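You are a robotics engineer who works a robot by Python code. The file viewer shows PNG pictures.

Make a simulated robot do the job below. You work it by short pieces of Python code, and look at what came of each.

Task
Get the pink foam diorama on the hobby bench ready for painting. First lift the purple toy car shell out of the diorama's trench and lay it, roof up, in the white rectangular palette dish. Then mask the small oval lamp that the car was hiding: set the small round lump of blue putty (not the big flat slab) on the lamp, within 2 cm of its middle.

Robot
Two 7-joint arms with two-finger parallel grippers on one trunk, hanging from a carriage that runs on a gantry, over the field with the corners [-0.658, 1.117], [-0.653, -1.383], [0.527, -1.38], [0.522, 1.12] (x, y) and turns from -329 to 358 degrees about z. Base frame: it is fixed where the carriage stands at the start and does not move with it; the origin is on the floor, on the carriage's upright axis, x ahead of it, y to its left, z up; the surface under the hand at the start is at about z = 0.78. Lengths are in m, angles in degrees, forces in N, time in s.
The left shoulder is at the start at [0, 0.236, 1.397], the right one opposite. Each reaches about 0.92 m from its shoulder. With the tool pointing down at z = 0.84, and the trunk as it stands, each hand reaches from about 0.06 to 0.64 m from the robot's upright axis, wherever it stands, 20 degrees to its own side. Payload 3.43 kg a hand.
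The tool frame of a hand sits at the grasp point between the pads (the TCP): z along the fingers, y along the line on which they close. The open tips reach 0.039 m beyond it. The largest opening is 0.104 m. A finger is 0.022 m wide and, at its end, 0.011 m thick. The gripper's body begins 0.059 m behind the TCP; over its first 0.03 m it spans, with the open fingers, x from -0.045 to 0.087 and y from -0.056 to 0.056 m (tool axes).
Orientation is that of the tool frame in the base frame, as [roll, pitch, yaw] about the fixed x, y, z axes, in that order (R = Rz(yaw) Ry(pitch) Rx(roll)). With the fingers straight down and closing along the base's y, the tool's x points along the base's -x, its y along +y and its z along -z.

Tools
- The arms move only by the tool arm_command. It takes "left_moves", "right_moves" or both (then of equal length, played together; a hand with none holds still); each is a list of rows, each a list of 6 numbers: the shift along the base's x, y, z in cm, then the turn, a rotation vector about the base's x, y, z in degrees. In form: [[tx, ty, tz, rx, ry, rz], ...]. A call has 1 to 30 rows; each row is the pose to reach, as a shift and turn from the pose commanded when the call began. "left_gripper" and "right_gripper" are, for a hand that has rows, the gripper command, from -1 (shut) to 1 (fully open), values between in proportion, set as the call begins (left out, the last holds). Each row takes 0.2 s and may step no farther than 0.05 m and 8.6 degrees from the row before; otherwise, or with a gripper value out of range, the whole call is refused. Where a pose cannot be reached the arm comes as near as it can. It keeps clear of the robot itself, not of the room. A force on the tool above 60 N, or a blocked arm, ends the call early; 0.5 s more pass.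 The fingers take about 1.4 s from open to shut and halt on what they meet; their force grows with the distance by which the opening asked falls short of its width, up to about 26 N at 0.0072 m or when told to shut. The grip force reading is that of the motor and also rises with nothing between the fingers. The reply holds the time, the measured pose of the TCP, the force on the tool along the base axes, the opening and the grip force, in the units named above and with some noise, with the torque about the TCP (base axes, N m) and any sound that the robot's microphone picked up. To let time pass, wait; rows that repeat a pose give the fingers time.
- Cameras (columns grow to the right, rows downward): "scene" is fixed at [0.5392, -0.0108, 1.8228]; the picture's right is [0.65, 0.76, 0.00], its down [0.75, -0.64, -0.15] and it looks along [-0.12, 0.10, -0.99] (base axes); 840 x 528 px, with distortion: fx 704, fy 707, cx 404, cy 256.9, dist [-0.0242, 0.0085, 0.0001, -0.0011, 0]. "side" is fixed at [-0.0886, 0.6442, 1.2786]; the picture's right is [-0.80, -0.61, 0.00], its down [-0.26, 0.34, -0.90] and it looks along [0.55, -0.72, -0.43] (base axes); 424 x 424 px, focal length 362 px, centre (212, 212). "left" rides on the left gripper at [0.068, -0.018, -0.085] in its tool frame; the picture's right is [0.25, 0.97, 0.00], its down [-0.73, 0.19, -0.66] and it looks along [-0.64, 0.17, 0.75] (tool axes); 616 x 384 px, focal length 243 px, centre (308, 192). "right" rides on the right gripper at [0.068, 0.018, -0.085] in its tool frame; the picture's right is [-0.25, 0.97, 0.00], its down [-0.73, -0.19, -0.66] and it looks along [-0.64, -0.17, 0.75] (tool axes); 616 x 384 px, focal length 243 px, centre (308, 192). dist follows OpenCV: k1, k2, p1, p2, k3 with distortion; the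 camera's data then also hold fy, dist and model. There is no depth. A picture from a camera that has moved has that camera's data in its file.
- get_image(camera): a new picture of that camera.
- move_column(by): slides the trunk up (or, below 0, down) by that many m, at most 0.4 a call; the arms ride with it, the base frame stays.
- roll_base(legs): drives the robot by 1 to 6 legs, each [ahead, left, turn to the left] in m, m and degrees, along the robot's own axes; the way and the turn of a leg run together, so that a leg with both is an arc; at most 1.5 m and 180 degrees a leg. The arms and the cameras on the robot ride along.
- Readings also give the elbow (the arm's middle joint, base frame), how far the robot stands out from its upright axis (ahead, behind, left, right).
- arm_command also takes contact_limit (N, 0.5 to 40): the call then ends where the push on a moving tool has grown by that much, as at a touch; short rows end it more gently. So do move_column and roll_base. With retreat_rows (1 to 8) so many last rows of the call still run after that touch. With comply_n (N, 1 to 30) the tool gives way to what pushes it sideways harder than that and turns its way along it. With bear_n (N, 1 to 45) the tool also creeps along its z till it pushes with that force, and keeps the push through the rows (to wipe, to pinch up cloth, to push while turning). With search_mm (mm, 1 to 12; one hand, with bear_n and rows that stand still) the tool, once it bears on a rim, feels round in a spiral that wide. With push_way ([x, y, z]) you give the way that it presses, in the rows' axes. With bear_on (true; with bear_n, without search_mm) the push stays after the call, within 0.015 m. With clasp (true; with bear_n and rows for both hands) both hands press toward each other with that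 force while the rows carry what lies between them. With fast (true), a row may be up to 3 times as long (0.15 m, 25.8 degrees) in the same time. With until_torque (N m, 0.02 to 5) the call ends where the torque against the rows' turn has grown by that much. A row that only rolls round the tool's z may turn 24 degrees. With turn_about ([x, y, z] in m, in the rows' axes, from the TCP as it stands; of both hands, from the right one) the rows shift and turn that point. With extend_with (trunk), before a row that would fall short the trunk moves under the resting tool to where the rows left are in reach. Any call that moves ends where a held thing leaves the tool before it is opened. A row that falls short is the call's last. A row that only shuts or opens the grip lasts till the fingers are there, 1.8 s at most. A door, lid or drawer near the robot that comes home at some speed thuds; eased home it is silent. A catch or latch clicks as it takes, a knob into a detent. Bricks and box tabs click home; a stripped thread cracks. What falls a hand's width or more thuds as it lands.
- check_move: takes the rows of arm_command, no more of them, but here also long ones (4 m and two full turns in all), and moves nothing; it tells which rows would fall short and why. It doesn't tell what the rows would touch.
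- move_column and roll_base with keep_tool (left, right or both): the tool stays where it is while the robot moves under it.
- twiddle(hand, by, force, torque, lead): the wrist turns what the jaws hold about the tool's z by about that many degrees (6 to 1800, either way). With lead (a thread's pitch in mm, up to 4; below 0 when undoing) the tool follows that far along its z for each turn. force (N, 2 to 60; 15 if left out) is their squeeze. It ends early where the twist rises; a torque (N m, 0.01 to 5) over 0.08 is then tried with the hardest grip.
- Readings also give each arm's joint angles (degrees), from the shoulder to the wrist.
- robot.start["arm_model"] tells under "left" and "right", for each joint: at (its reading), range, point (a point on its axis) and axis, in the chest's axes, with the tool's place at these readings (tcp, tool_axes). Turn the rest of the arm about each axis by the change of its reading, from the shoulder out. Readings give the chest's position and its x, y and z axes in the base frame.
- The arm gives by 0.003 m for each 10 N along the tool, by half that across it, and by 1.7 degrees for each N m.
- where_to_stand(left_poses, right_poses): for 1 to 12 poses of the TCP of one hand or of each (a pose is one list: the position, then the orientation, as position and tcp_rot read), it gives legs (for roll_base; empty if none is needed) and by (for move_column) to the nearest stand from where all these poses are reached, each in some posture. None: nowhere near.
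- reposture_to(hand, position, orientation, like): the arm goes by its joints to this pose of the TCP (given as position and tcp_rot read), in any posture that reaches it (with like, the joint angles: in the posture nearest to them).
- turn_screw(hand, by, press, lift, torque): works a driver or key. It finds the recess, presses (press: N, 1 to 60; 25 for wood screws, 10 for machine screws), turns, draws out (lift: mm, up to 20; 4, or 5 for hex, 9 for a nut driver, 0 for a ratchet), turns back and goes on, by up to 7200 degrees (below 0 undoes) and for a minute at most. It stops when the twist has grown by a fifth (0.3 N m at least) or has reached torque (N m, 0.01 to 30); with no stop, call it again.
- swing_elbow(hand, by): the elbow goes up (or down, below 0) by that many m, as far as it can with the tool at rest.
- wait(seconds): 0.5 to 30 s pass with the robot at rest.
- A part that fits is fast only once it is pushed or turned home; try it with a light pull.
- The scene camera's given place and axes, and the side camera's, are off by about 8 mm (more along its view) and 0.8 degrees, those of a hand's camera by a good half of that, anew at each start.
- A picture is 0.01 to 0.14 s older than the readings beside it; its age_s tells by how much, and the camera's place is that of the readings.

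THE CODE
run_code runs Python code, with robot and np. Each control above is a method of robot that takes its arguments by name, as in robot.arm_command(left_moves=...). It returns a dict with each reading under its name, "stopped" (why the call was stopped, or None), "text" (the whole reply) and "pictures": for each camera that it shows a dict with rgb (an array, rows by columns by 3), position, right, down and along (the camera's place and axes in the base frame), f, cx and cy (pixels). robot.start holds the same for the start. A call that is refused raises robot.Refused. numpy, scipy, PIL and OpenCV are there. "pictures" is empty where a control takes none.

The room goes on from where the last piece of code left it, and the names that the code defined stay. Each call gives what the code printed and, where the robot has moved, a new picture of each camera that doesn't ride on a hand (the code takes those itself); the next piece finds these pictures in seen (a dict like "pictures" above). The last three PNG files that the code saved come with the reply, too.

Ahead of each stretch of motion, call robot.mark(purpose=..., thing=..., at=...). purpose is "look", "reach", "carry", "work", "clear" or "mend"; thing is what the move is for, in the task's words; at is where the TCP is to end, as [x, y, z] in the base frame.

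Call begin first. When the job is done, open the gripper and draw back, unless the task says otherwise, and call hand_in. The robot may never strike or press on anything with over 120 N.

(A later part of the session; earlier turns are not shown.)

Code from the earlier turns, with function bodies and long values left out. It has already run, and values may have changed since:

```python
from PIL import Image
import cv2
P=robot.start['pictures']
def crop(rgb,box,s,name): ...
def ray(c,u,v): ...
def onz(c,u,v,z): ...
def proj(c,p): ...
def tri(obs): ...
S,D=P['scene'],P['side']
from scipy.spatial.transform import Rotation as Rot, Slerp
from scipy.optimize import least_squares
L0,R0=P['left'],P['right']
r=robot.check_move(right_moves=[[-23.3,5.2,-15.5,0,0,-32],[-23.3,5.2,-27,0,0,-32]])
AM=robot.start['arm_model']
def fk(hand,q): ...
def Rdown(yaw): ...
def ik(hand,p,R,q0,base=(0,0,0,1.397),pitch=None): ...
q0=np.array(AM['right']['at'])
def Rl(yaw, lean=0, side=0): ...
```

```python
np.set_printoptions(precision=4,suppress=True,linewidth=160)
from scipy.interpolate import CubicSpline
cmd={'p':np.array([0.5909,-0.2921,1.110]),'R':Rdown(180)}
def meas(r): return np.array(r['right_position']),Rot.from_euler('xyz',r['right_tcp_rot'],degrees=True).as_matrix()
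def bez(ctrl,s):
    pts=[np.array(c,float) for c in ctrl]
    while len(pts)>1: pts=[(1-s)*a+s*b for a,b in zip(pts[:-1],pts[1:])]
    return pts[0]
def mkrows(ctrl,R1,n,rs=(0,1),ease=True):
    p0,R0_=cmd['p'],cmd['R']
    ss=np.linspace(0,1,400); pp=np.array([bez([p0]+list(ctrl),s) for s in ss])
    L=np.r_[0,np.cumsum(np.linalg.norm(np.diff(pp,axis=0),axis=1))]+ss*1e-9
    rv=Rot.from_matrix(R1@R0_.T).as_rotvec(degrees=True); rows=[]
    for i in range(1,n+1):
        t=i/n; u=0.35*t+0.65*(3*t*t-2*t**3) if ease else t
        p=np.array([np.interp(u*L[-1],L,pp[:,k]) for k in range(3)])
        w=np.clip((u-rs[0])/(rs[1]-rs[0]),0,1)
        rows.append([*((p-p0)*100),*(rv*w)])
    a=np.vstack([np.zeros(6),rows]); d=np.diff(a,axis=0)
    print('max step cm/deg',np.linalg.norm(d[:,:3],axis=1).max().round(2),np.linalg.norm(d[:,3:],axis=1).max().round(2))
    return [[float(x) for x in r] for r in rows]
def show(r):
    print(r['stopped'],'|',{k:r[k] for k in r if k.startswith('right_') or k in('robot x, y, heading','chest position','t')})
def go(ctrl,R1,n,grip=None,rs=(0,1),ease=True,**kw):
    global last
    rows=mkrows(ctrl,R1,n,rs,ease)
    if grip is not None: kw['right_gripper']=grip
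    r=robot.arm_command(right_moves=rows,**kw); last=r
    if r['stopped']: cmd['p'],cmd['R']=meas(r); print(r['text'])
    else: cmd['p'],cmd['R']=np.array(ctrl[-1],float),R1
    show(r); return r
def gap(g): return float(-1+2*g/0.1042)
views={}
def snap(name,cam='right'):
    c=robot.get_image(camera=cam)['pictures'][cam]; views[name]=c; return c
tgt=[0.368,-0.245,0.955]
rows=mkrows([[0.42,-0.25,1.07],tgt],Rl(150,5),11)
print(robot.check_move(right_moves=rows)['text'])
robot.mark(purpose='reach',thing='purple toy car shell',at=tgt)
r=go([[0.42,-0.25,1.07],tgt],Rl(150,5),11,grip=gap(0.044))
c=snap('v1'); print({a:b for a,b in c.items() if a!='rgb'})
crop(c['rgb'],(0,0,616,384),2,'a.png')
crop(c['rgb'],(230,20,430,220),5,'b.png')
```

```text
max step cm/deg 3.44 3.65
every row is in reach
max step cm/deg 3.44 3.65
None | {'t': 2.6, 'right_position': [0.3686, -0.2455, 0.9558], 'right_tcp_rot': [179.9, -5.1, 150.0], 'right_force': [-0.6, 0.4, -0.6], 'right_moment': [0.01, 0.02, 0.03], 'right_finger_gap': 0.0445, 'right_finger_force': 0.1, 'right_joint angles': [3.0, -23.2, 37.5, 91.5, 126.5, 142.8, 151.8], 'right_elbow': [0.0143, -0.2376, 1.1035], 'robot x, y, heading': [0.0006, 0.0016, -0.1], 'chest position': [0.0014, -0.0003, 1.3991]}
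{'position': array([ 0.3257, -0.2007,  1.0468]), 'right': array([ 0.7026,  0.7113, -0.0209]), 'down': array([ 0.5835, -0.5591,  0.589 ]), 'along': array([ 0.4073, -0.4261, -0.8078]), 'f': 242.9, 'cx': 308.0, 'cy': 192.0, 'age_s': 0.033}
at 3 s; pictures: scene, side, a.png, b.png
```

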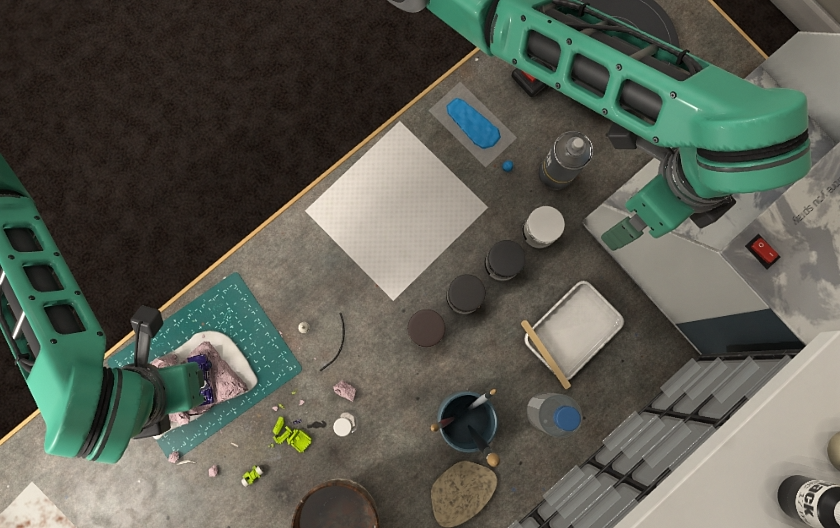

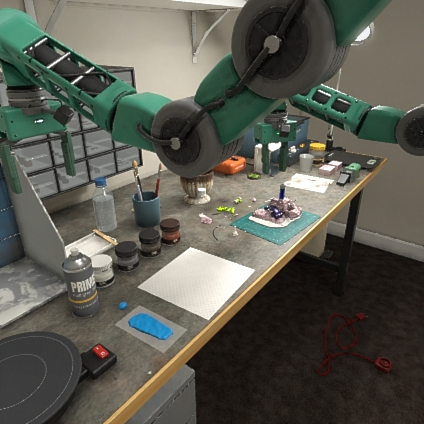

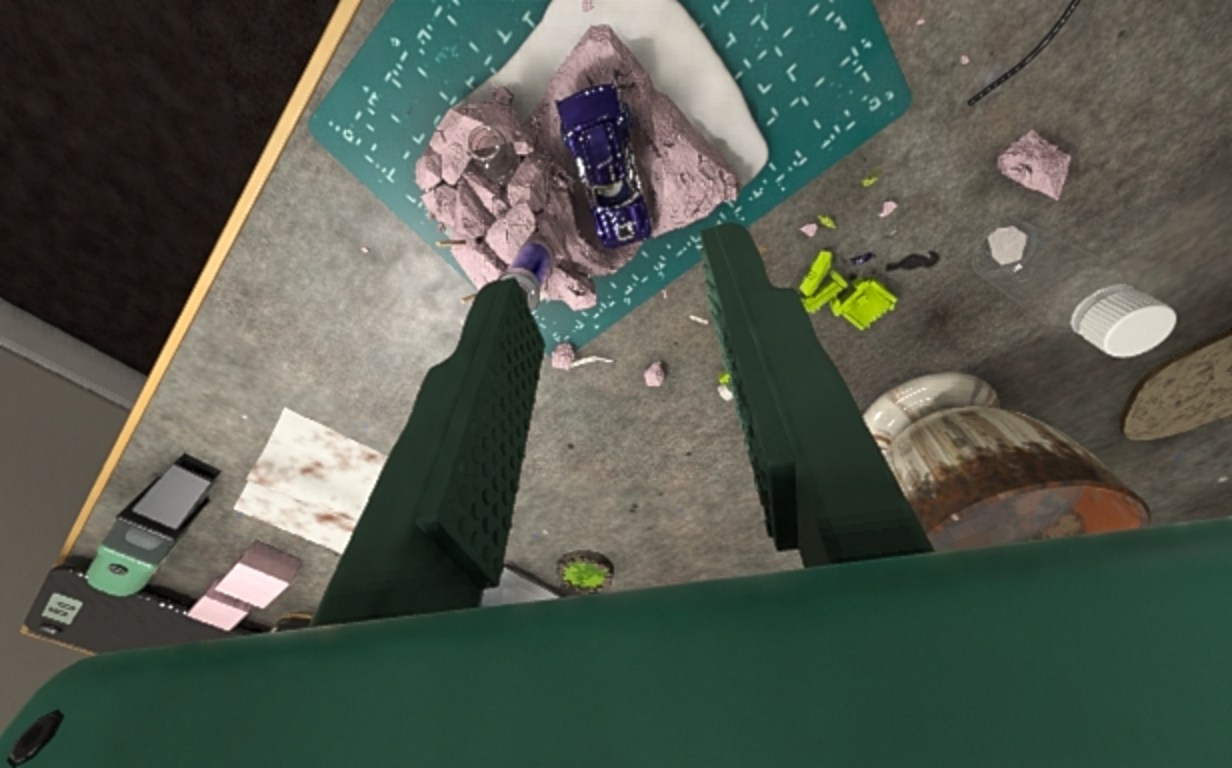

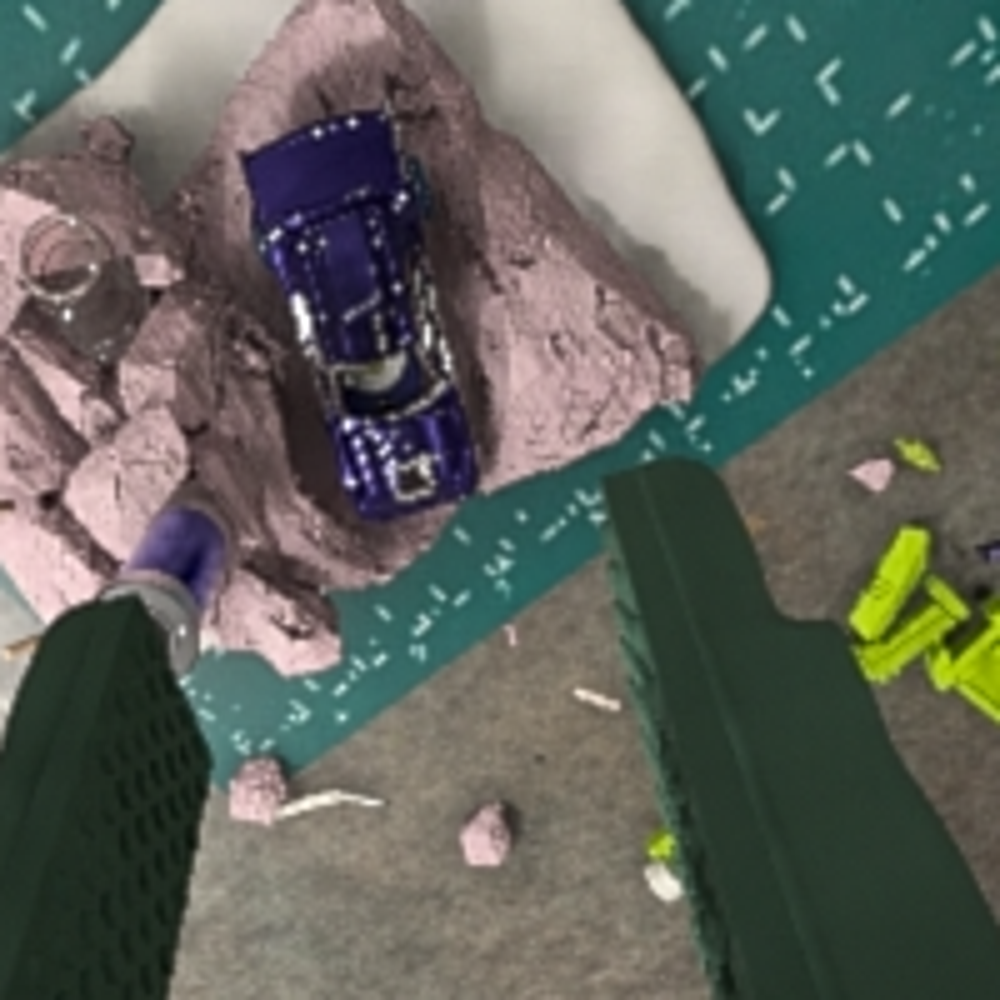

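```python
from PIL import ImageDraw
def snapavg(name,cam='right',n=6):
    cs=[robot.get_image(camera=cam)['pictures'][cam] for _ in range(n)]
    c=dict(cs[0]); c['rgb']=np.mean([x['rgb'] for x in cs],axis=0).round().astype(np.uint8)
    for k in('position','right','down','along'): c[k]=np.mean([x[k] for x in cs],axis=0)
    print('pos sd',np.std([x['position'] for x in cs],axis=0),'along sd',np.std([x['along'] for x in cs],axis=0))
    views[name]=c; return c
def zoom(c,box,s,name,gamma=1.0,pts=(),lines=(),grid=10):
    rgb=(255*(c['rgb']/255.)**gamma).astype(np.uint8)
    im=Image.fromarray(rgb).crop(box); im=im.resize((im.width*s,im.height*s),Image.LANCZOS)
    d=ImageDraw.Draw(im); T=lambda p:((p[0]-box[0]+.5)*s,(p[1]-box[1]+.5)*s)
    if grid:
        for u in range(-(-box[0]//grid)*grid,box[2],grid):
            x=T((u,0))[0]; d.line([x,0,x,8],fill='yellow'); d.text((x+2,8),str(u),fill='yellow')
            for v in range(-(-box[1]//grid)*grid,box[3],grid):
                y=T((0,v))[1]; d.ellipse([x-1,y-1,x+1,y+1],fill='yellow')
        for v in range(-(-box[1]//grid)*grid,box[3],grid):
            y=T((0,v))[1]; d.text((2,y-5),str(v),fill='yellow')
    for p in pts:
        x,y=T(p); d.line([x-5,y,x+5,y],fill='red'); d.line([x,y-5,x,y+5],fill='red')
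    for l in lines: d.line([T(p) for p in l],fill='red')
    if name: im.save(name)
    return im
v1=snapavg('v1')
# nominal hand camera in the tool frame
p,R=meas(last)
CT={'position':R.T@(v1['position']-p),'right':R.T@v1['right'],'down':R.T@v1['down'],'along':R.T@v1['along'],'f':242.9,'cx':308.,'cy':192.}
print(CT)
def tips(g): return [[x,s*g/2,0.039] for s in(-1,1) for x in(.011,-.011)]
zoom(v1,(190,100,420,310),5,'a.png',.55,[proj(CT,t) for t in tips(.0445)])
zoom(R0,(120,70,520,290),3,'b.png',.8,[proj(CT,t) for t in tips(.1042)],grid=20)
zoom(v1,(255,25,355,145),10,'c.png',.7)
```

```text
pos sd [0. 0. 0.] along sd [0. 0. 0.]
{'position': array([ 0.0674,  0.0175, -0.0853]), 'right': array([-0.2537,  0.9673,  0.    ]), 'down': array([-0.7294, -0.1913, -0.6568]), 'along': array([-0.6354, -0.1667,  0.754 ]), 'f': 242.9, 'cx': 308.0, 'cy': 192.0}
at 3 s; pictures: a.png, b.png, c.png
```

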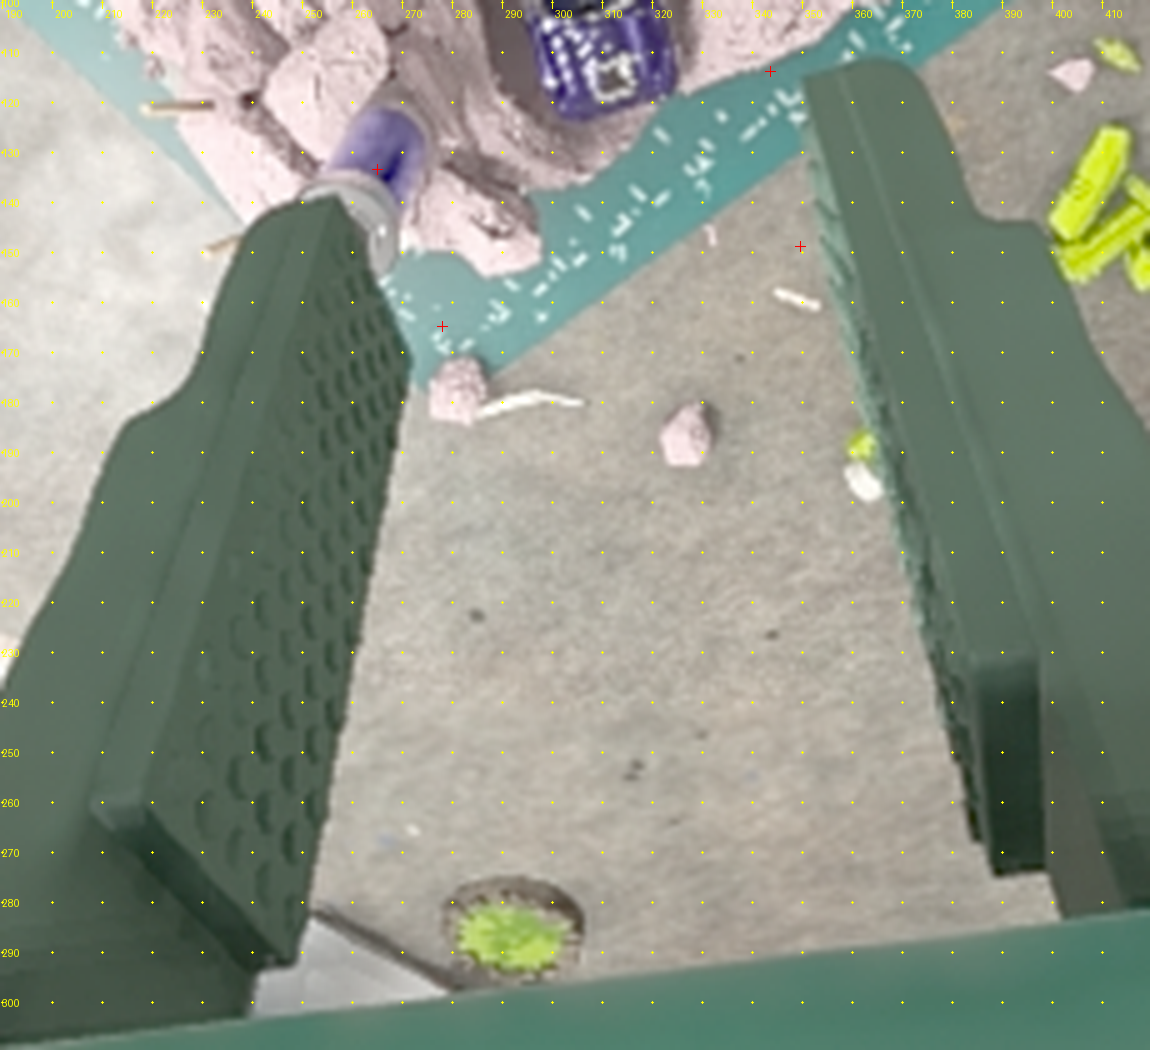

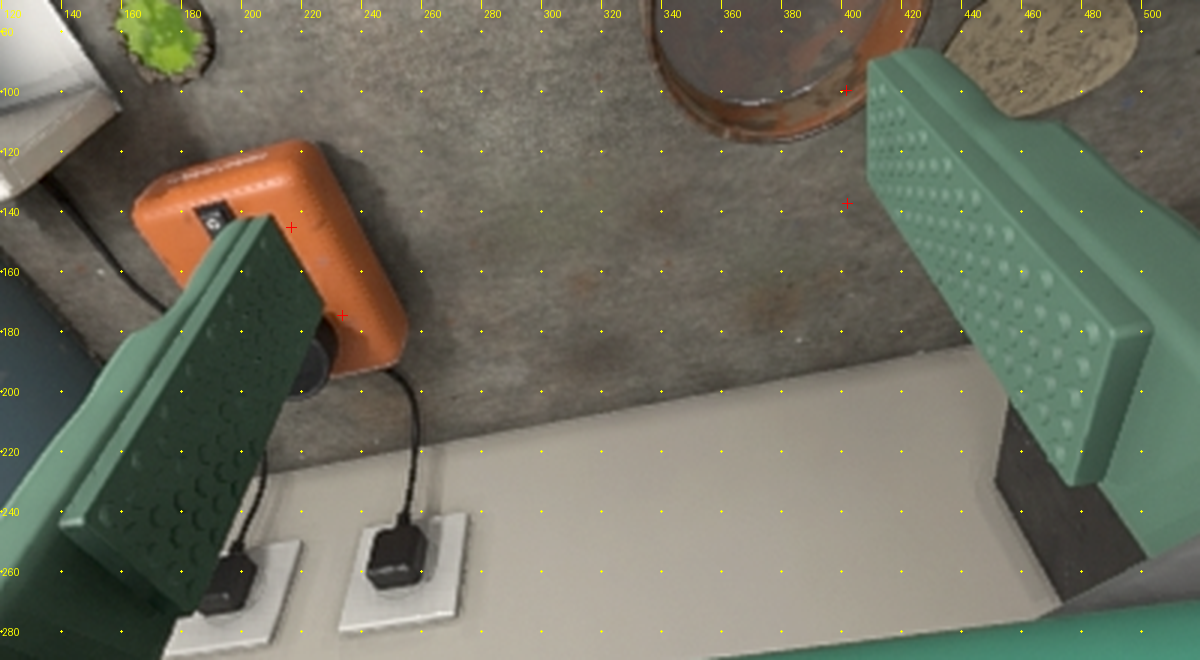

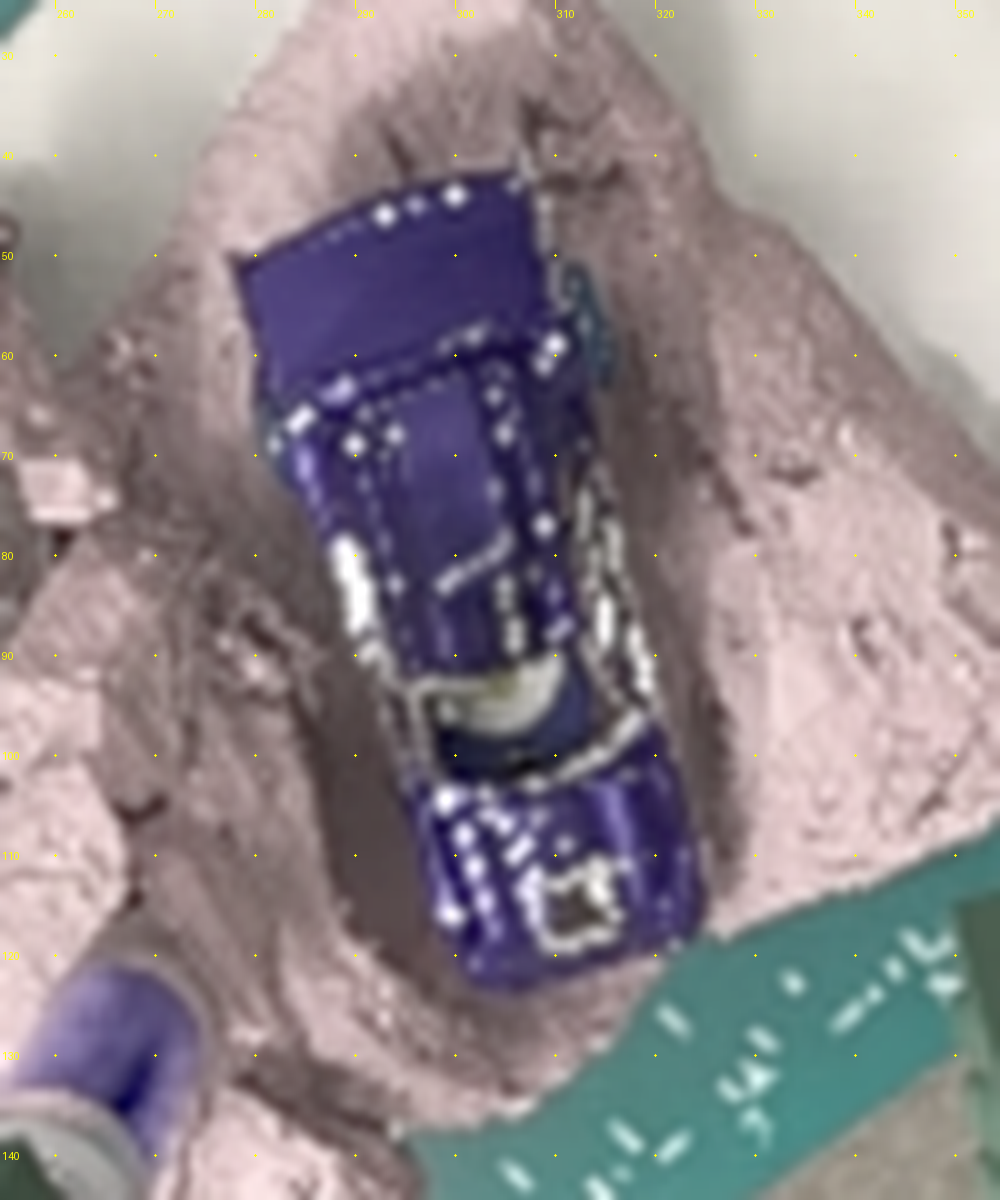

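```python
FO=[(.0445,-1,1,0,256.5,139),(.0445,-1,-1,0,272,171),(.0445,-1,1,1,217.5,261),(.0445,-1,-1,1,248.5,292),(.0445,1,1,0,350,115),(.0445,1,1,1,384.5,233),(.0445,1,-1,1,388,274.5),
(.1042,-1,1,0,210,141.5),(.1042,-1,-1,0,227.5,172),(.1042,-1,1,1,147.5,244),(.1042,-1,-1,1,183,274),(.1042,1,1,0,409,89.5),(.1042,1,-1,0,409,128),(.1042,1,1,1,491,180),(.1042,1,-1,1,476,231)]
def adj(c,x):
    B=np.array([c['right'],c['down'],c['along']]).T
    B2=B@Rot.from_rotvec(x[3:6]).as_matrix()
    d=dict(c); d['position']=np.array(c['position'])+B@x[:3]; d['right'],d['down'],d['along']=B2.T
    d['cx']=c['cx']-.5; d['cy']=c['cy']-.5
    return d
def fres(xc,y):
    c=adj(CT,xc); w,a,b,z1,ln,sl=y; e=[]
    for g,sy,sx,up,u,v in FO:
        q=[sx*w/2,sy*(g/2+(b if up else a)),z1-up*ln-sl*(0.1042-g)]
        e+=list((proj(c,q)-[u,v])/1.0)
    return e+[(w-.022)/.001,(z1-.039)/.0007]
def f(x): return fres(x[:6],x[6:])+list(x[:3]/.003)+list(x[3:6]/.006)
s=least_squares(f,[0]*6+[.022,0,0,.039,.05,0]); print(s.x); print(np.round(s.fun,1))
S=snapavg('S','scene'); D=snapavg('D','side')
zoom(v1,(140,0,560,230),3,'a.png',.9,grid=20)
zoom(P['scene'],(100,260,380,500),4,'b.png',.9,grid=20)
zoom(P['side'],(190,165,340,255),8,'c.png',.9,grid=10)
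```

```text
[ 0.0012  0.0013  0.0072 -0.0031 -0.0075  0.0035  0.0208  0.0011  0.001   0.0388  0.0694  0.186 ]
[-0.  -0.4 -0.7  0.2  0.1 -1.5 -0.4  1.3 -0.1  0.3  0.2 -0.4  0.7  0.3 -0.3 -0.3 -0.1 -1.5  0.2 -0.1  0.5  1.   0.1  0.4 -0.1  0.7 -0.6  0.8  0.1 -0.8 -1.2
 -0.4  0.4  0.4  2.4 -0.5 -1.2  0.6]
pos sd [0. 0. 0.] along sd [0. 0. 0.]
pos sd [0. 0. 0.] along sd [0. 0. 0.]
at 3 s; pictures: a.png, b.png, c.png
```

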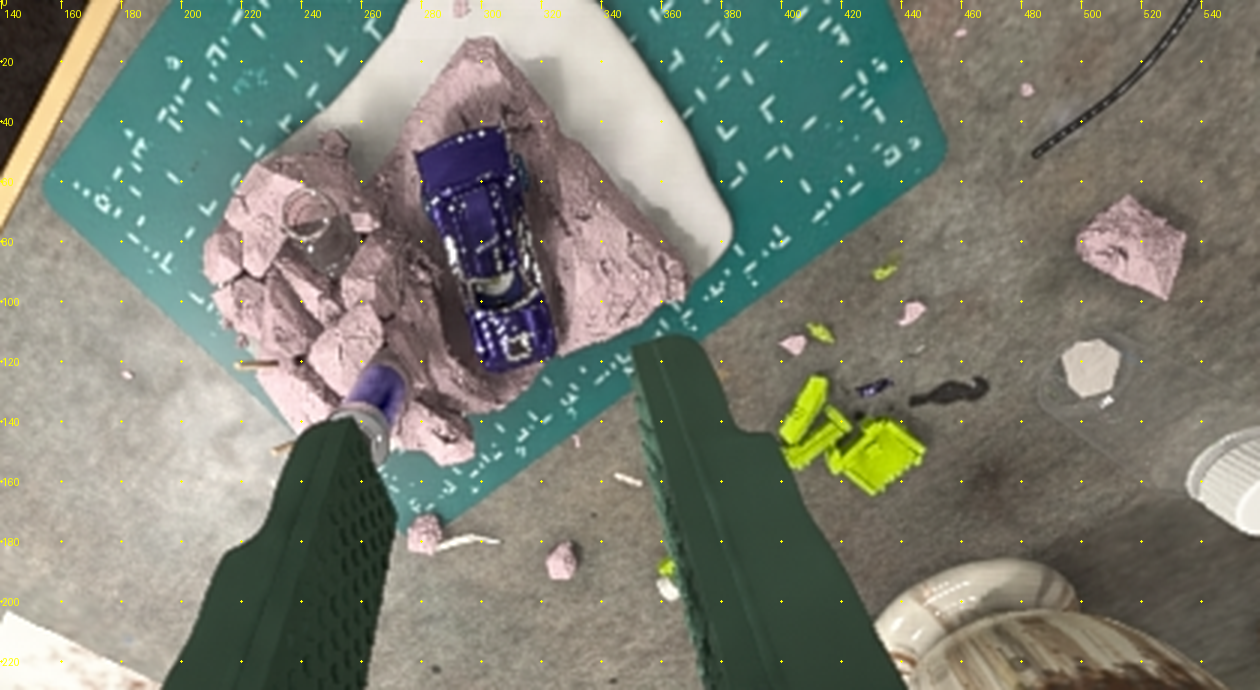

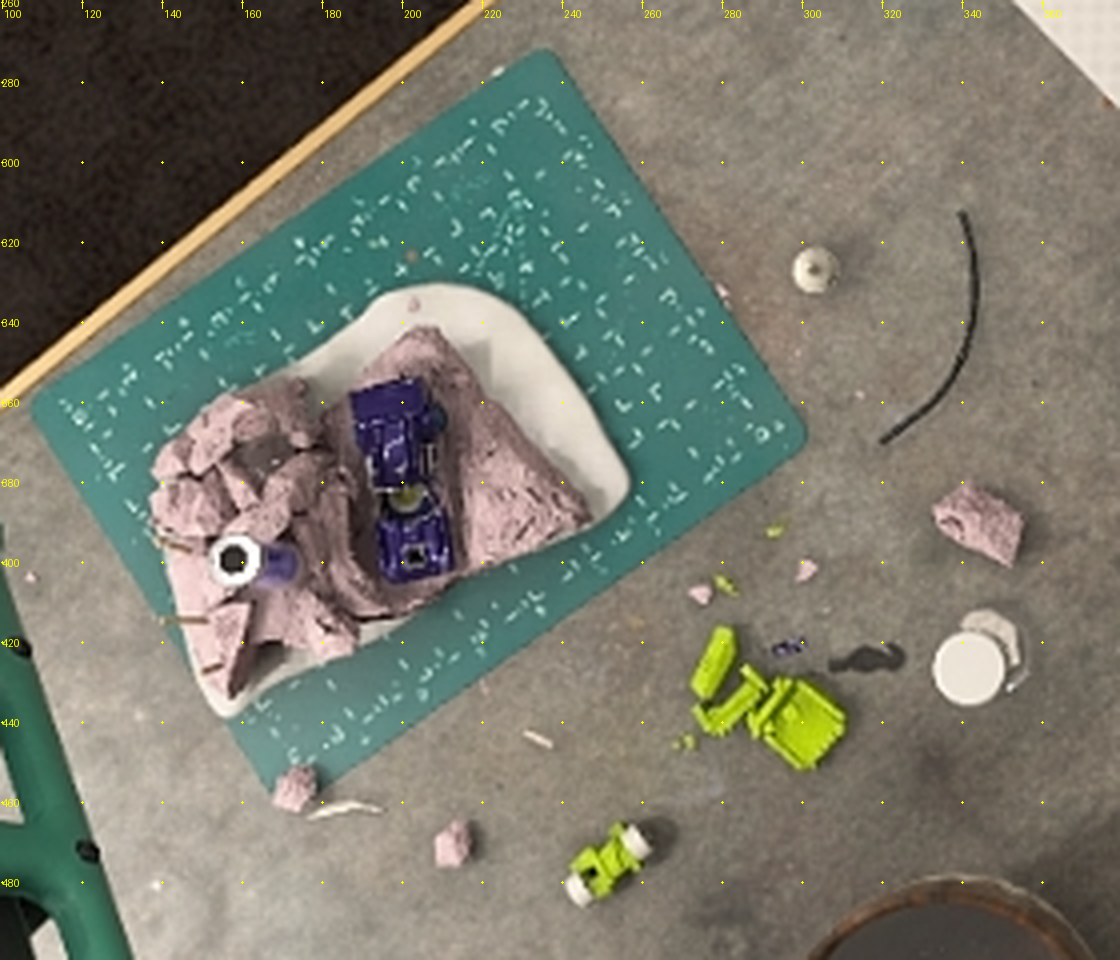

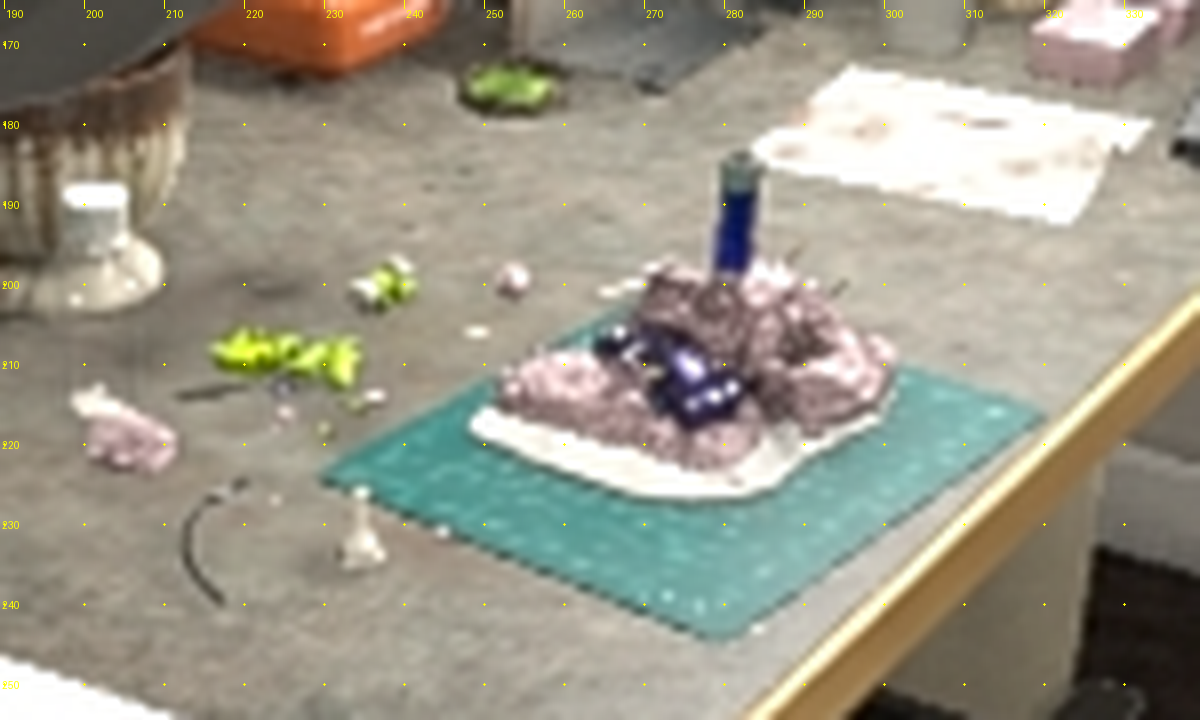

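```python
pr,Rr=meas(last)
def rt(g,ret): return [pr+Rr@[x,s*(g/2+.005),0.039-ret] for s in(-1,1) for x in(0,)]
zoom(D,(240,100,320,190),10,'a.png',.7,[proj(D,q) for q in rt(.0445,0)])
zoom(D,(0,150,270,370),4,'b.png',.8,grid=10)
zoom(S,(380,80,680,450),3,'c.png',.8,grid=20)
print(robot.start['left_position'],last['left_position'],last['left_tcp_rot'])
```

```text
[0.5812, 0.3123, 1.0593] [0.5811, 0.3123, 1.0592] [-179.9, 0.0, 180.0]
at 3 s; pictures: a.png, b.png, c.png
```

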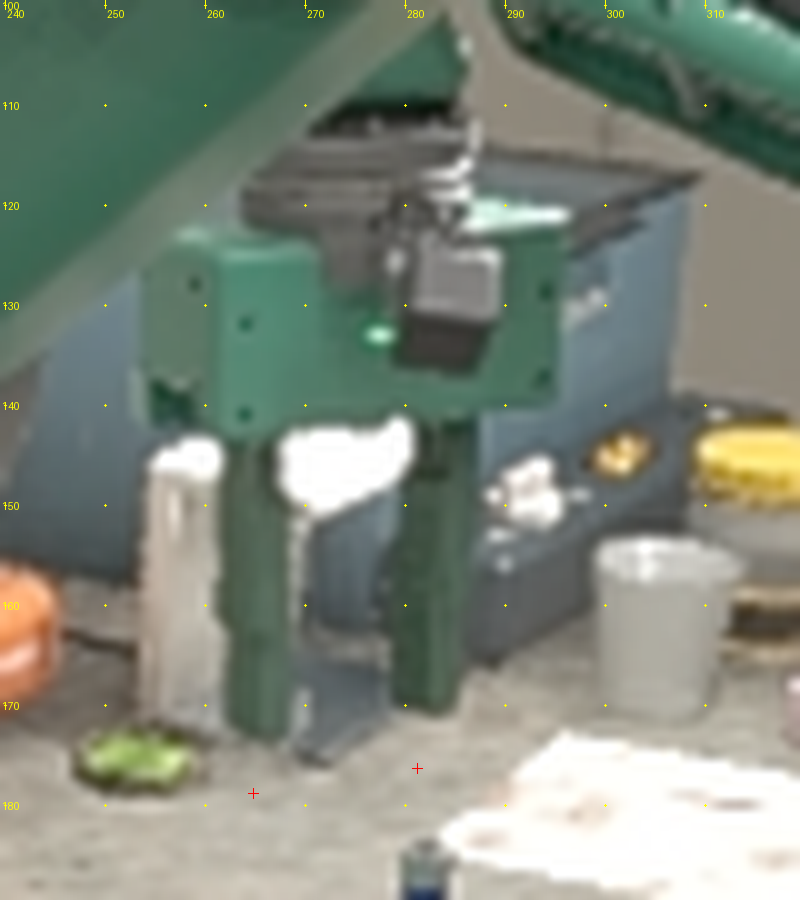

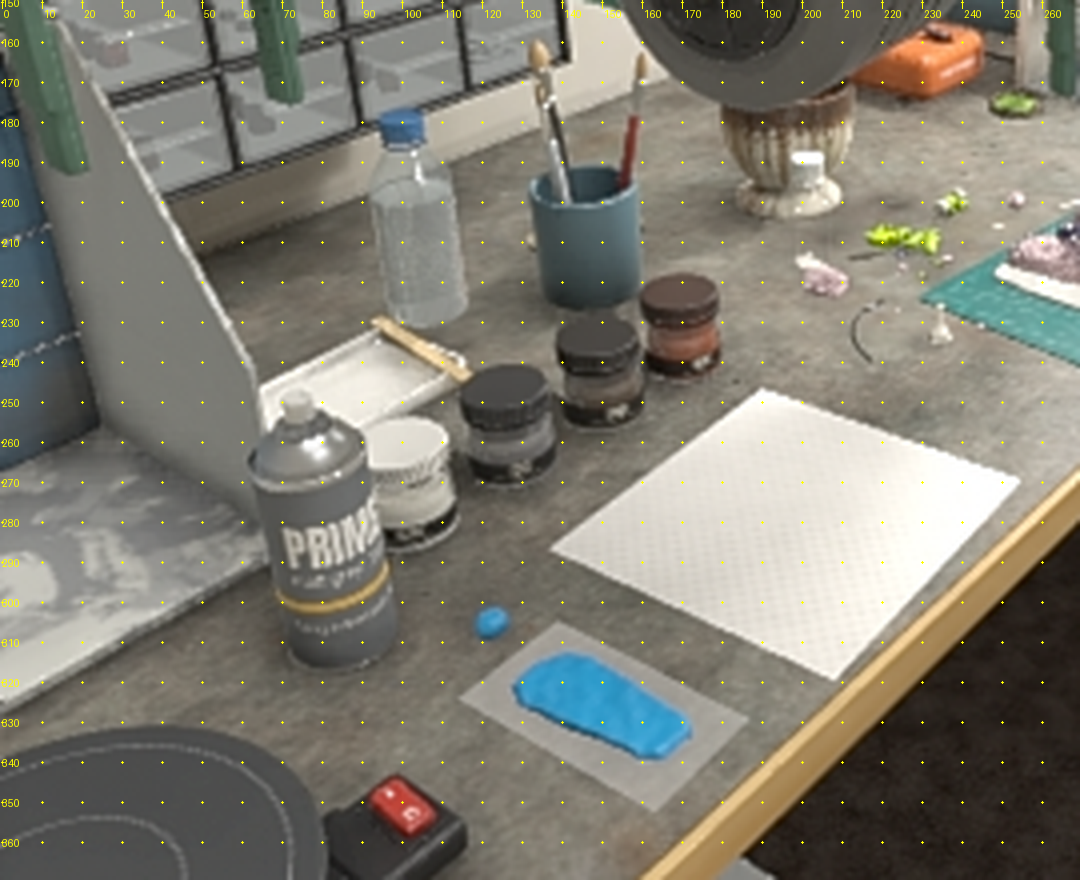

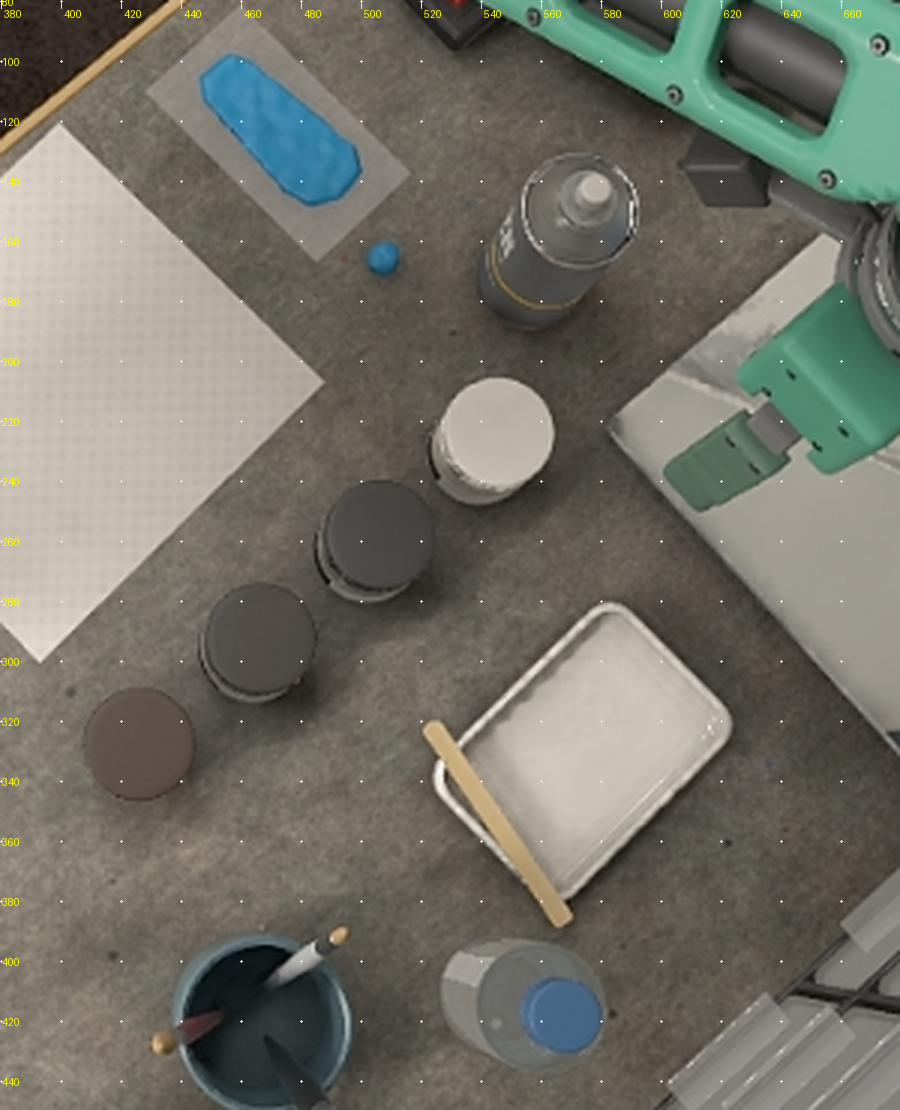

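```python
OB={ # name:(z above table or None,{view:(u,v)})
'wire':(.001,dict(S=(320,369.5),D=(220,224.7),v1=(484.5,51))),
'c2':(.001,dict(S=(314.5,358),D=(224,226.8),v1=(482,29.5))),
'c3':(.001,dict(S=(293,392.2),D=(230,218.2),v1=(434.5,90))),
'c4':(.002,dict(S=(301,402),D=(225.2,216),v1=(443.5,104))),
'c5':(.002,dict(S=(274.5,408),D=(236.3,213.8),v1=(404,114.3))),
'c6':(.001,dict(S=(234,444.2),D=(249,205.9),v1=(349,159.3))),
'c7':(None,dict(S=(212.7,470.5),D=(253.5,199.2),v1=(326.7,186.5))),
'c8':(.001,dict(S=(194.5,462),D=(264.7,201),v1=(305.5,180))),
'c9':(.001,dict(S=(107.2,403.7),v1=(182,124.3))),
'm1':(.002,dict(S=(107,362),D=(320.5,216.5),v1=(154,62))),
'm2':(.002,dict(S=(301.3,369),D=(229.3,224),v1=(455,49))),
'c12':(None,dict(S=(203,335.3),D=(281.5,224.5),v1=(293.3,2))),
'cap':(None,dict(S=(341.7,426.3),D=(201.3,188.8),v1=(571,164))),
'post':(None,dict(S=(158.3,399.5),D=(282,184.3))),
'plant':(None,dict(D=(253,175),v1=(291.5,286),R0=(172.5,80))),
'pa1':(0,dict(D=(283.3,182.5),R0=(38.5,24.5))),
'pa2':(0,dict(D=(323.5,192.3),v1=(142.3,203.5),S=(33.5,482))),
'c17':(.002,dict(S=(280.3,332.5),D=(244.7,231))),
'putty':(None,dict(S=(507,165.5),D=(122.2,304.7))),
't1':(0,dict(S=(399.5,120.5),D=(208,319.3))),'t2':(0,dict(S=(487.7,206.7),D=(137,286.5))),'t3':(0,dict(S=(393,300.5),D=(190,246.3))),'t4':(0,dict(S=(305,210),D=(254.5,269.3))),
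's1':(0,dict(S=(516.3,137.5),D=(114,324))),'s2':(0,dict(S=(485.3,166.7),D=(138.7,304.7))),'s3':(0,dict(S=(428.3,110),D=(186.3,329.3))),
'can':(None,dict(S=(577.7,142.3),D=(73.7,248.7))),
'st1':(None,dict(S=(523,321),L0=(178.5,29))),
'st2':(None,dict(S=(568,387),D=(93.3,229.3))),
'bcap':(None,dict(S=(568.3,418.3),D=(99.8,178.3),L0=(78,156))),
'j1':(None,dict(S=(425.5,327.7),D=(169.3,222.7))),'j2':(None,dict(S=(466.7,292.3),D=(149,234))),'j3':(None,dict(S=(505.7,258),D=(125.5,246.8))),
'br':(None,dict(S=(434,427.3),D=(159.7,165.5))),
'd1':(None,dict(S=(583,280.5),L0=(264.5,62))),'d2':(None,dict(S=(623.5,321.5),L0=(260,121.5))),'d3':(None,dict(S=(524,339.5),L0=(168,44))),
'bo':(.003,dict(S=(582.5,222),L0=(322,21))),
}
VW=dict(S=S,D=D,v1=v1,R0=R0,L0=L0); MT=dict(S=0,D=1,v1=2,R0=2,L0=3)
pl=np.array(last['left_position']); RL=Rot.from_euler('xyz',last['left_tcp_rot'],degrees=True).as_matrix()
def ba():
    global CC,PT,XF,ZT,XC
    names=list(OB); hv=[k for k in VW if MT[k]>=2]
    p0=np.array([tri([(VW[k],*uv) for k,uv in OB[n][1].items()])[0] for n in names])
    def unpack(x):
        xc=x[:24].reshape(4,6); y=x[24:30]; zt=x[30]; xv=x[31:31+6*len(hv)].reshape(-1,6); pts=x[31+6*len(hv):].reshape(-1,3)
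        cs={k:adj(VW[k],xc[MT[k]]+(xv[hv.index(k)] if k in hv else 0)) for k in VW}
        return xc,y,zt,xv,pts,cs
    def f(x):
        xc,y,zt,xv,pts,cs=unpack(x); e=[]
        for n,p in zip(names,pts):
            for k,uv in OB[n][1].items(): e+=list((proj(cs[k],p)-uv)/(.6 if MT[k]<2 else .9))
            if OB[n][0] is not None: e.append((p[2]-zt-OB[n][0])/.001)
        e+=fres(xc[2],y)
        ret=y[5]*(.1042-.0445)
        for q,k,uv in [(pr+Rr@[0,.0272,y[3]-ret],'D',(265.5,172.7)),(pr+Rr@[0,-.0272,y[3]-ret],'D',(282,170.2)),
                       (pl+RL@[0,.057,y[3]],'D',(17.7,192)),(pl+RL@[0,-.057,y[3]],'D',(71.7,174.6)),(pl+RL@[0,-.061,y[3]],'S',(606.5,242.5))]:
            e+=list((proj(cs[k],q)-uv)/1.0)
        e+=list((xc[:2]/[.005,.005,.01,.009,.009,.009]).ravel())+list((xc[2:]/[.003,.003,.006,.005,.005,.005]).ravel())
        e+=list((xv/[.0005,.0005,.0005,.0015,.0015,.0015]).ravel())+[(zt-.78)/.005]
        return np.array(e)
    x0=np.r_[np.zeros(24),[.022,0,0,.039,.069,.186],.78,np.zeros(6*len(hv)),p0.ravel()]
    s=least_squares(f,x0,loss='soft_l1',f_scale=2,x_scale=.01)
    XC,XF,ZT,xv,pts,CC=unpack(s.x); PT=dict(zip(names,pts))
    print('rms',np.sqrt(np.mean(s.fun**2)),'table',ZT,'finger',XF);print(XC)
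    for n in names:
        r_={k:np.round(proj(CC[k],PT[n])-uv,1).tolist() for k,uv in OB[n][1].items()}
        if max(np.abs(v).max() for v in r_.values())>1.5: print('  res',n,r_)
ba()
for n in('post','putty','can','bcap','st1','st2','d1','d2','d3','bo','j1','j3','cap','br','c12'): print(n,PT[n])
def T(**k): return tri([(CC[a],*b) for a,b in k.items()])
print('spoiler -y corner',T(S=(187.3,357),v1=(277.7,50.3)))
print('spoiler +y corner',T(S=(204.3,353.7),v1=(306.5,42)))
print('hood hole',T(S=(203.3,398.5),v1=(311.7,115)))
print('nose -y',T(S=(196,404.7),v1=(302.5,123)))
print('nose +y',T(S=(212.3,402),v1=(324.5,117.5)))
print('roof front',T(S=(199.5,381.3),v1=(302.5,91.8)))
print('foam tip',T(S=(247,389.5),v1=(368.3,98),D=(251.5,213)))
print('foam apex',T(S=(206,341),v1=(300,12.5)))
print('post base',T(S=(168.5,400.5),v1=(268,127.5),D=(281,199.5)))
zoom(P['scene'],(170,335,235,420),13,'a.png',.65,grid=5)
```

```text
rms 1.52729620483834 table 0.7807780761029498 finger [0.0208 0.001  0.0008 0.0391 0.0691 0.1865]
[[-0.0019 -0.0006  0.0081 -0.0019 -0.0046  0.0068]
 [-0.004  -0.0012 -0.0022 -0.0056 -0.      0.0036]
 [ 0.0009  0.001   0.0079 -0.0031 -0.0045  0.0032]
 [ 0.0011  0.0056 -0.0022 -0.0016 -0.0004 -0.001 ]]
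  res c8 {'S': [0.0, 0.3], 'D': [-2.0, 0.1], 'v1': [-1.1, -0.9]}
  res pa1 {'D': [11.2, -9.5], 'R0': [0.9, -0.1]}
post [ 0.3586 -0.2894  0.8764]
putty [0.4109 0.2953 0.7865]
can [0.465  0.3454 0.9251]
bcap [0.7148 0.0959 0.9313]
st1 [0.5991 0.1556 0.797 ]
st2 [0.7104 0.142  0.7958]
d1 [0.612  0.2621 0.7913]
d2 [0.6949 0.2664 0.7937]
d3 [0.6201 0.1396 0.793 ]
bo [0.5486 0.3235 0.7838]
j1 [0.5152 0.0405 0.8354]
j3 [0.5152 0.19   0.8345]
cap [ 0.5412 -0.1282  0.8701]
br [ 0.6138 -0.0353  0.9531]
c12 [ 0.3122 -0.2109  0.7873]
spoiler -y corner (array([ 0.3262, -0.2422,  0.8102]), [0.0007, 0.0007])
spoiler +y corner (array([ 0.3386, -0.221 ,  0.8107]), [0.0009, 0.0009])
hood hole (array([ 0.3855, -0.261 ,  0.8069]), [0.0004, 0.0004])
nose -y (array([ 0.3853, -0.2742,  0.8051]), [0.0001, 0.0001])
nose +y (array([ 0.3971, -0.2549,  0.8032]), [0.0001, 0.0001])
roof front (array([ 0.3638, -0.2507,  0.8091]), [0.0012, 0.0012])
foam tip (array([ 0.4147, -0.211 ,  0.7942]), [0.0026, 0.0024, 0.0005])
foam apex (array([ 0.3209, -0.2122,  0.7865]), [0.0003, 0.0003])
post base (array([ 0.3602, -0.2943,  0.8245]), [0.0014, 0.001, 0.0006])
at 3 s; pictures: a.png
```

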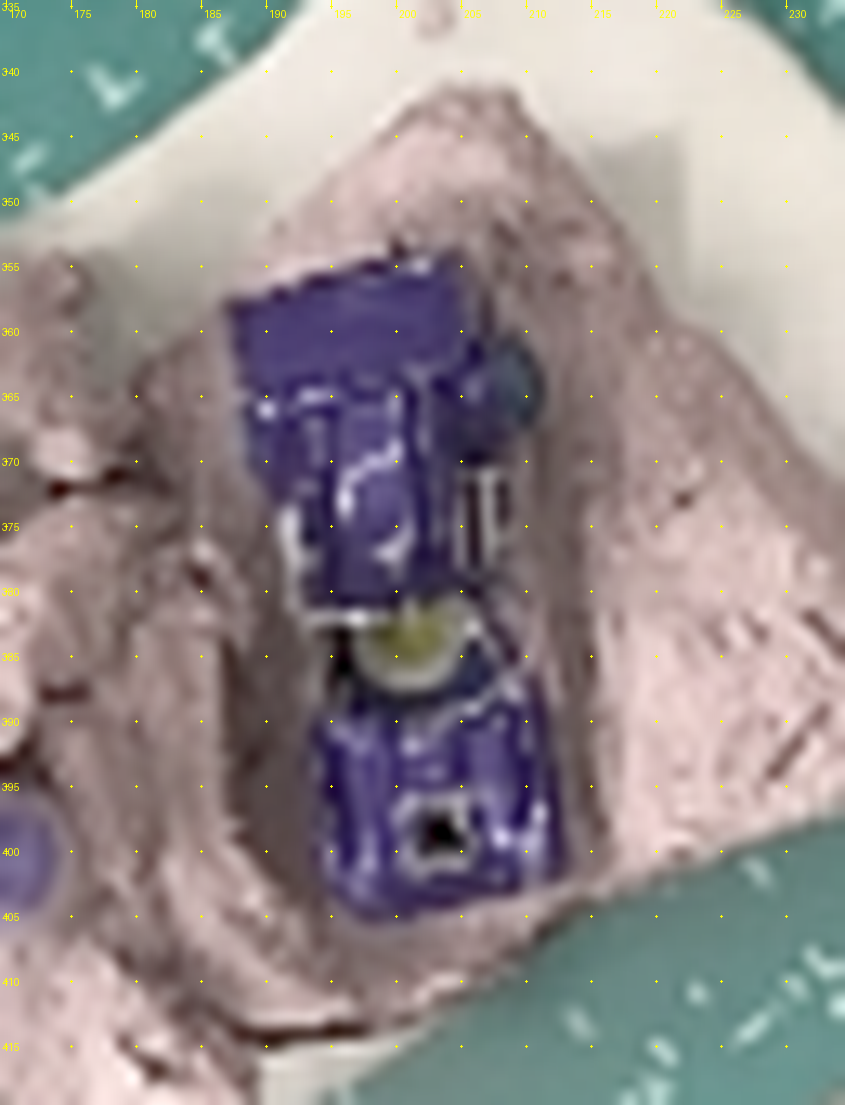

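```python
del OB['pa1']; ba()
CTc=adj(CT,XC[2])
def onx(c,u,v,x):
    o,d=ray(c,u,v); return o+d*(x-o[0])/d[0]
zt_=XF[3]-XF[5]*(.1042-.0445)
for uv in [(350,115),(364,111),(373,115),(384,142),(399,145),(419,185),(440,225),(466,275),(256.5,139),(240,144),(227,177),(214,185),(189,240),(157,312)]:
    q=onx(CTc,*uv,.0105); print(uv,'thick',round(abs(q[1])-.02225,4),'above tip',round(zt_-q[2],4))
C0=np.array([0.3618,-0.248,0]); ang=np.radians(150.8); ex=np.array([np.cos(ang),np.sin(ang),0]); ey=np.array([np.sin(ang),-np.cos(ang),0])
def loc(p): return np.array([(p-C0)@ex,(p-C0)@ey,p[2]])
def projN(c,Q):
    q=Q-c['position']; z=q@c['along']; x=q@c['right']/z; y=q@c['down']/z
    if 'dist' in c:
        k1,k2,p1,p2,k3=c['dist']; r=x*x+y*y; f=1+k1*r+k2*r*r
        x,y=x*f+2*p1*x*y+p2*(r+2*x*x), y*f+p1*(r+2*y*y)+2*p2*x*y
    return (c['cx']+c['f']*x).astype(np.float32),(c['cy']+c.get('fy',c['f'])*y).astype(np.float32)
def ortho(c,z,half=.06,res=.0005,rgb=None):
    g=np.arange(-half,half,res); Y,X=np.meshgrid(g,-g)
    Q=C0+X[...,None]*ex+Y[...,None]*ey; Q[...,2]=z
    u,v=projN(c,Q); return cv2.remap(c['rgb'] if rgb is None else rgb,u,v,cv2.INTER_CUBIC)
CC['S0']=dict(CC['S'],rgb=P['scene']['rgb'])
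def oimg(c,z,half=.06,res=.0002,gam=.7):
    im=Image.fromarray((255*(ortho(c,z,half,res)/255.)**gam).astype(np.uint8)); d=ImageDraw.Draw(im); n=im.width
    for a in np.arange(-.1,.101,.01):
        if abs(a)<half:
            d.text((n/2+a/res,2),str(int(round(a*1000))),fill='yellow'); d.text((2,n/2-a/res),str(int(round(a*1000))),fill='yellow')
            for b in np.arange(-.1,.101,.01): d.ellipse([n/2+a/res-1,n/2-b/res-1,n/2+a/res+1,n/2-b/res+1],fill='yellow')
    return im
def hcat(ims,name):
    o=Image.new('RGB',(sum(i.width for i in ims),max(i.height for i in ims))); x=0
    for i in ims: o.paste(i,(x,0)); x+=i.width
    o.save(name)
hcat([oimg(CC['S0'],.803),oimg(CC['v1'],.803)],'a.png')
print('post',loc(PT['post']))
zoom(S,(90,290,250,480),6,'b.png',.7,grid=0)
```

```text
rms 0.4934273574671676 table 0.7805256066919797 finger [0.0207 0.0011 0.0008 0.0392 0.0693 0.1864]
[[-0.001  -0.0006  0.0086 -0.0018 -0.0054  0.0068]
 [-0.0024 -0.003  -0.0025 -0.0078 -0.0016  0.0037]
 [ 0.001   0.0012  0.0078 -0.0015 -0.0061  0.0028]
 [ 0.0012  0.0053 -0.002  -0.0013 -0.0003 -0.0012]]
  res c8 {'S': [0.0, 0.2], 'D': [-1.8, -0.0], 'v1': [-1.1, -0.9]}
(350, 115) thick 0.0011 above tip 0.0
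(364, 111) thick 0.0077 above tip -0.0005
(373, 115) thick 0.0106 above tip 0.0056
(384, 142) thick 0.01 above tip 0.0289
(399, 145) thick 0.0142 above tip 0.0329
(419, 185) thick 0.0138 above tip 0.0549
(440, 225) thick 0.0137 above tip 0.0698
(466, 275) thick 0.0135 above tip 0.0828
(256.5, 139) thick 0.0009 above tip 0.0008
(240, 144) thick 0.0096 above tip 0.0018
(227, 177) thick 0.0092 above tip 0.0287
(214, 185) thick 0.014 above tip 0.0324
(189, 240) thick 0.0139 above tip 0.06
(157, 312) thick 0.0136 above tip 0.0824
post [-0.0172 -0.0377  0.8758]
at 3 s; pictures: a.png, b.png
```

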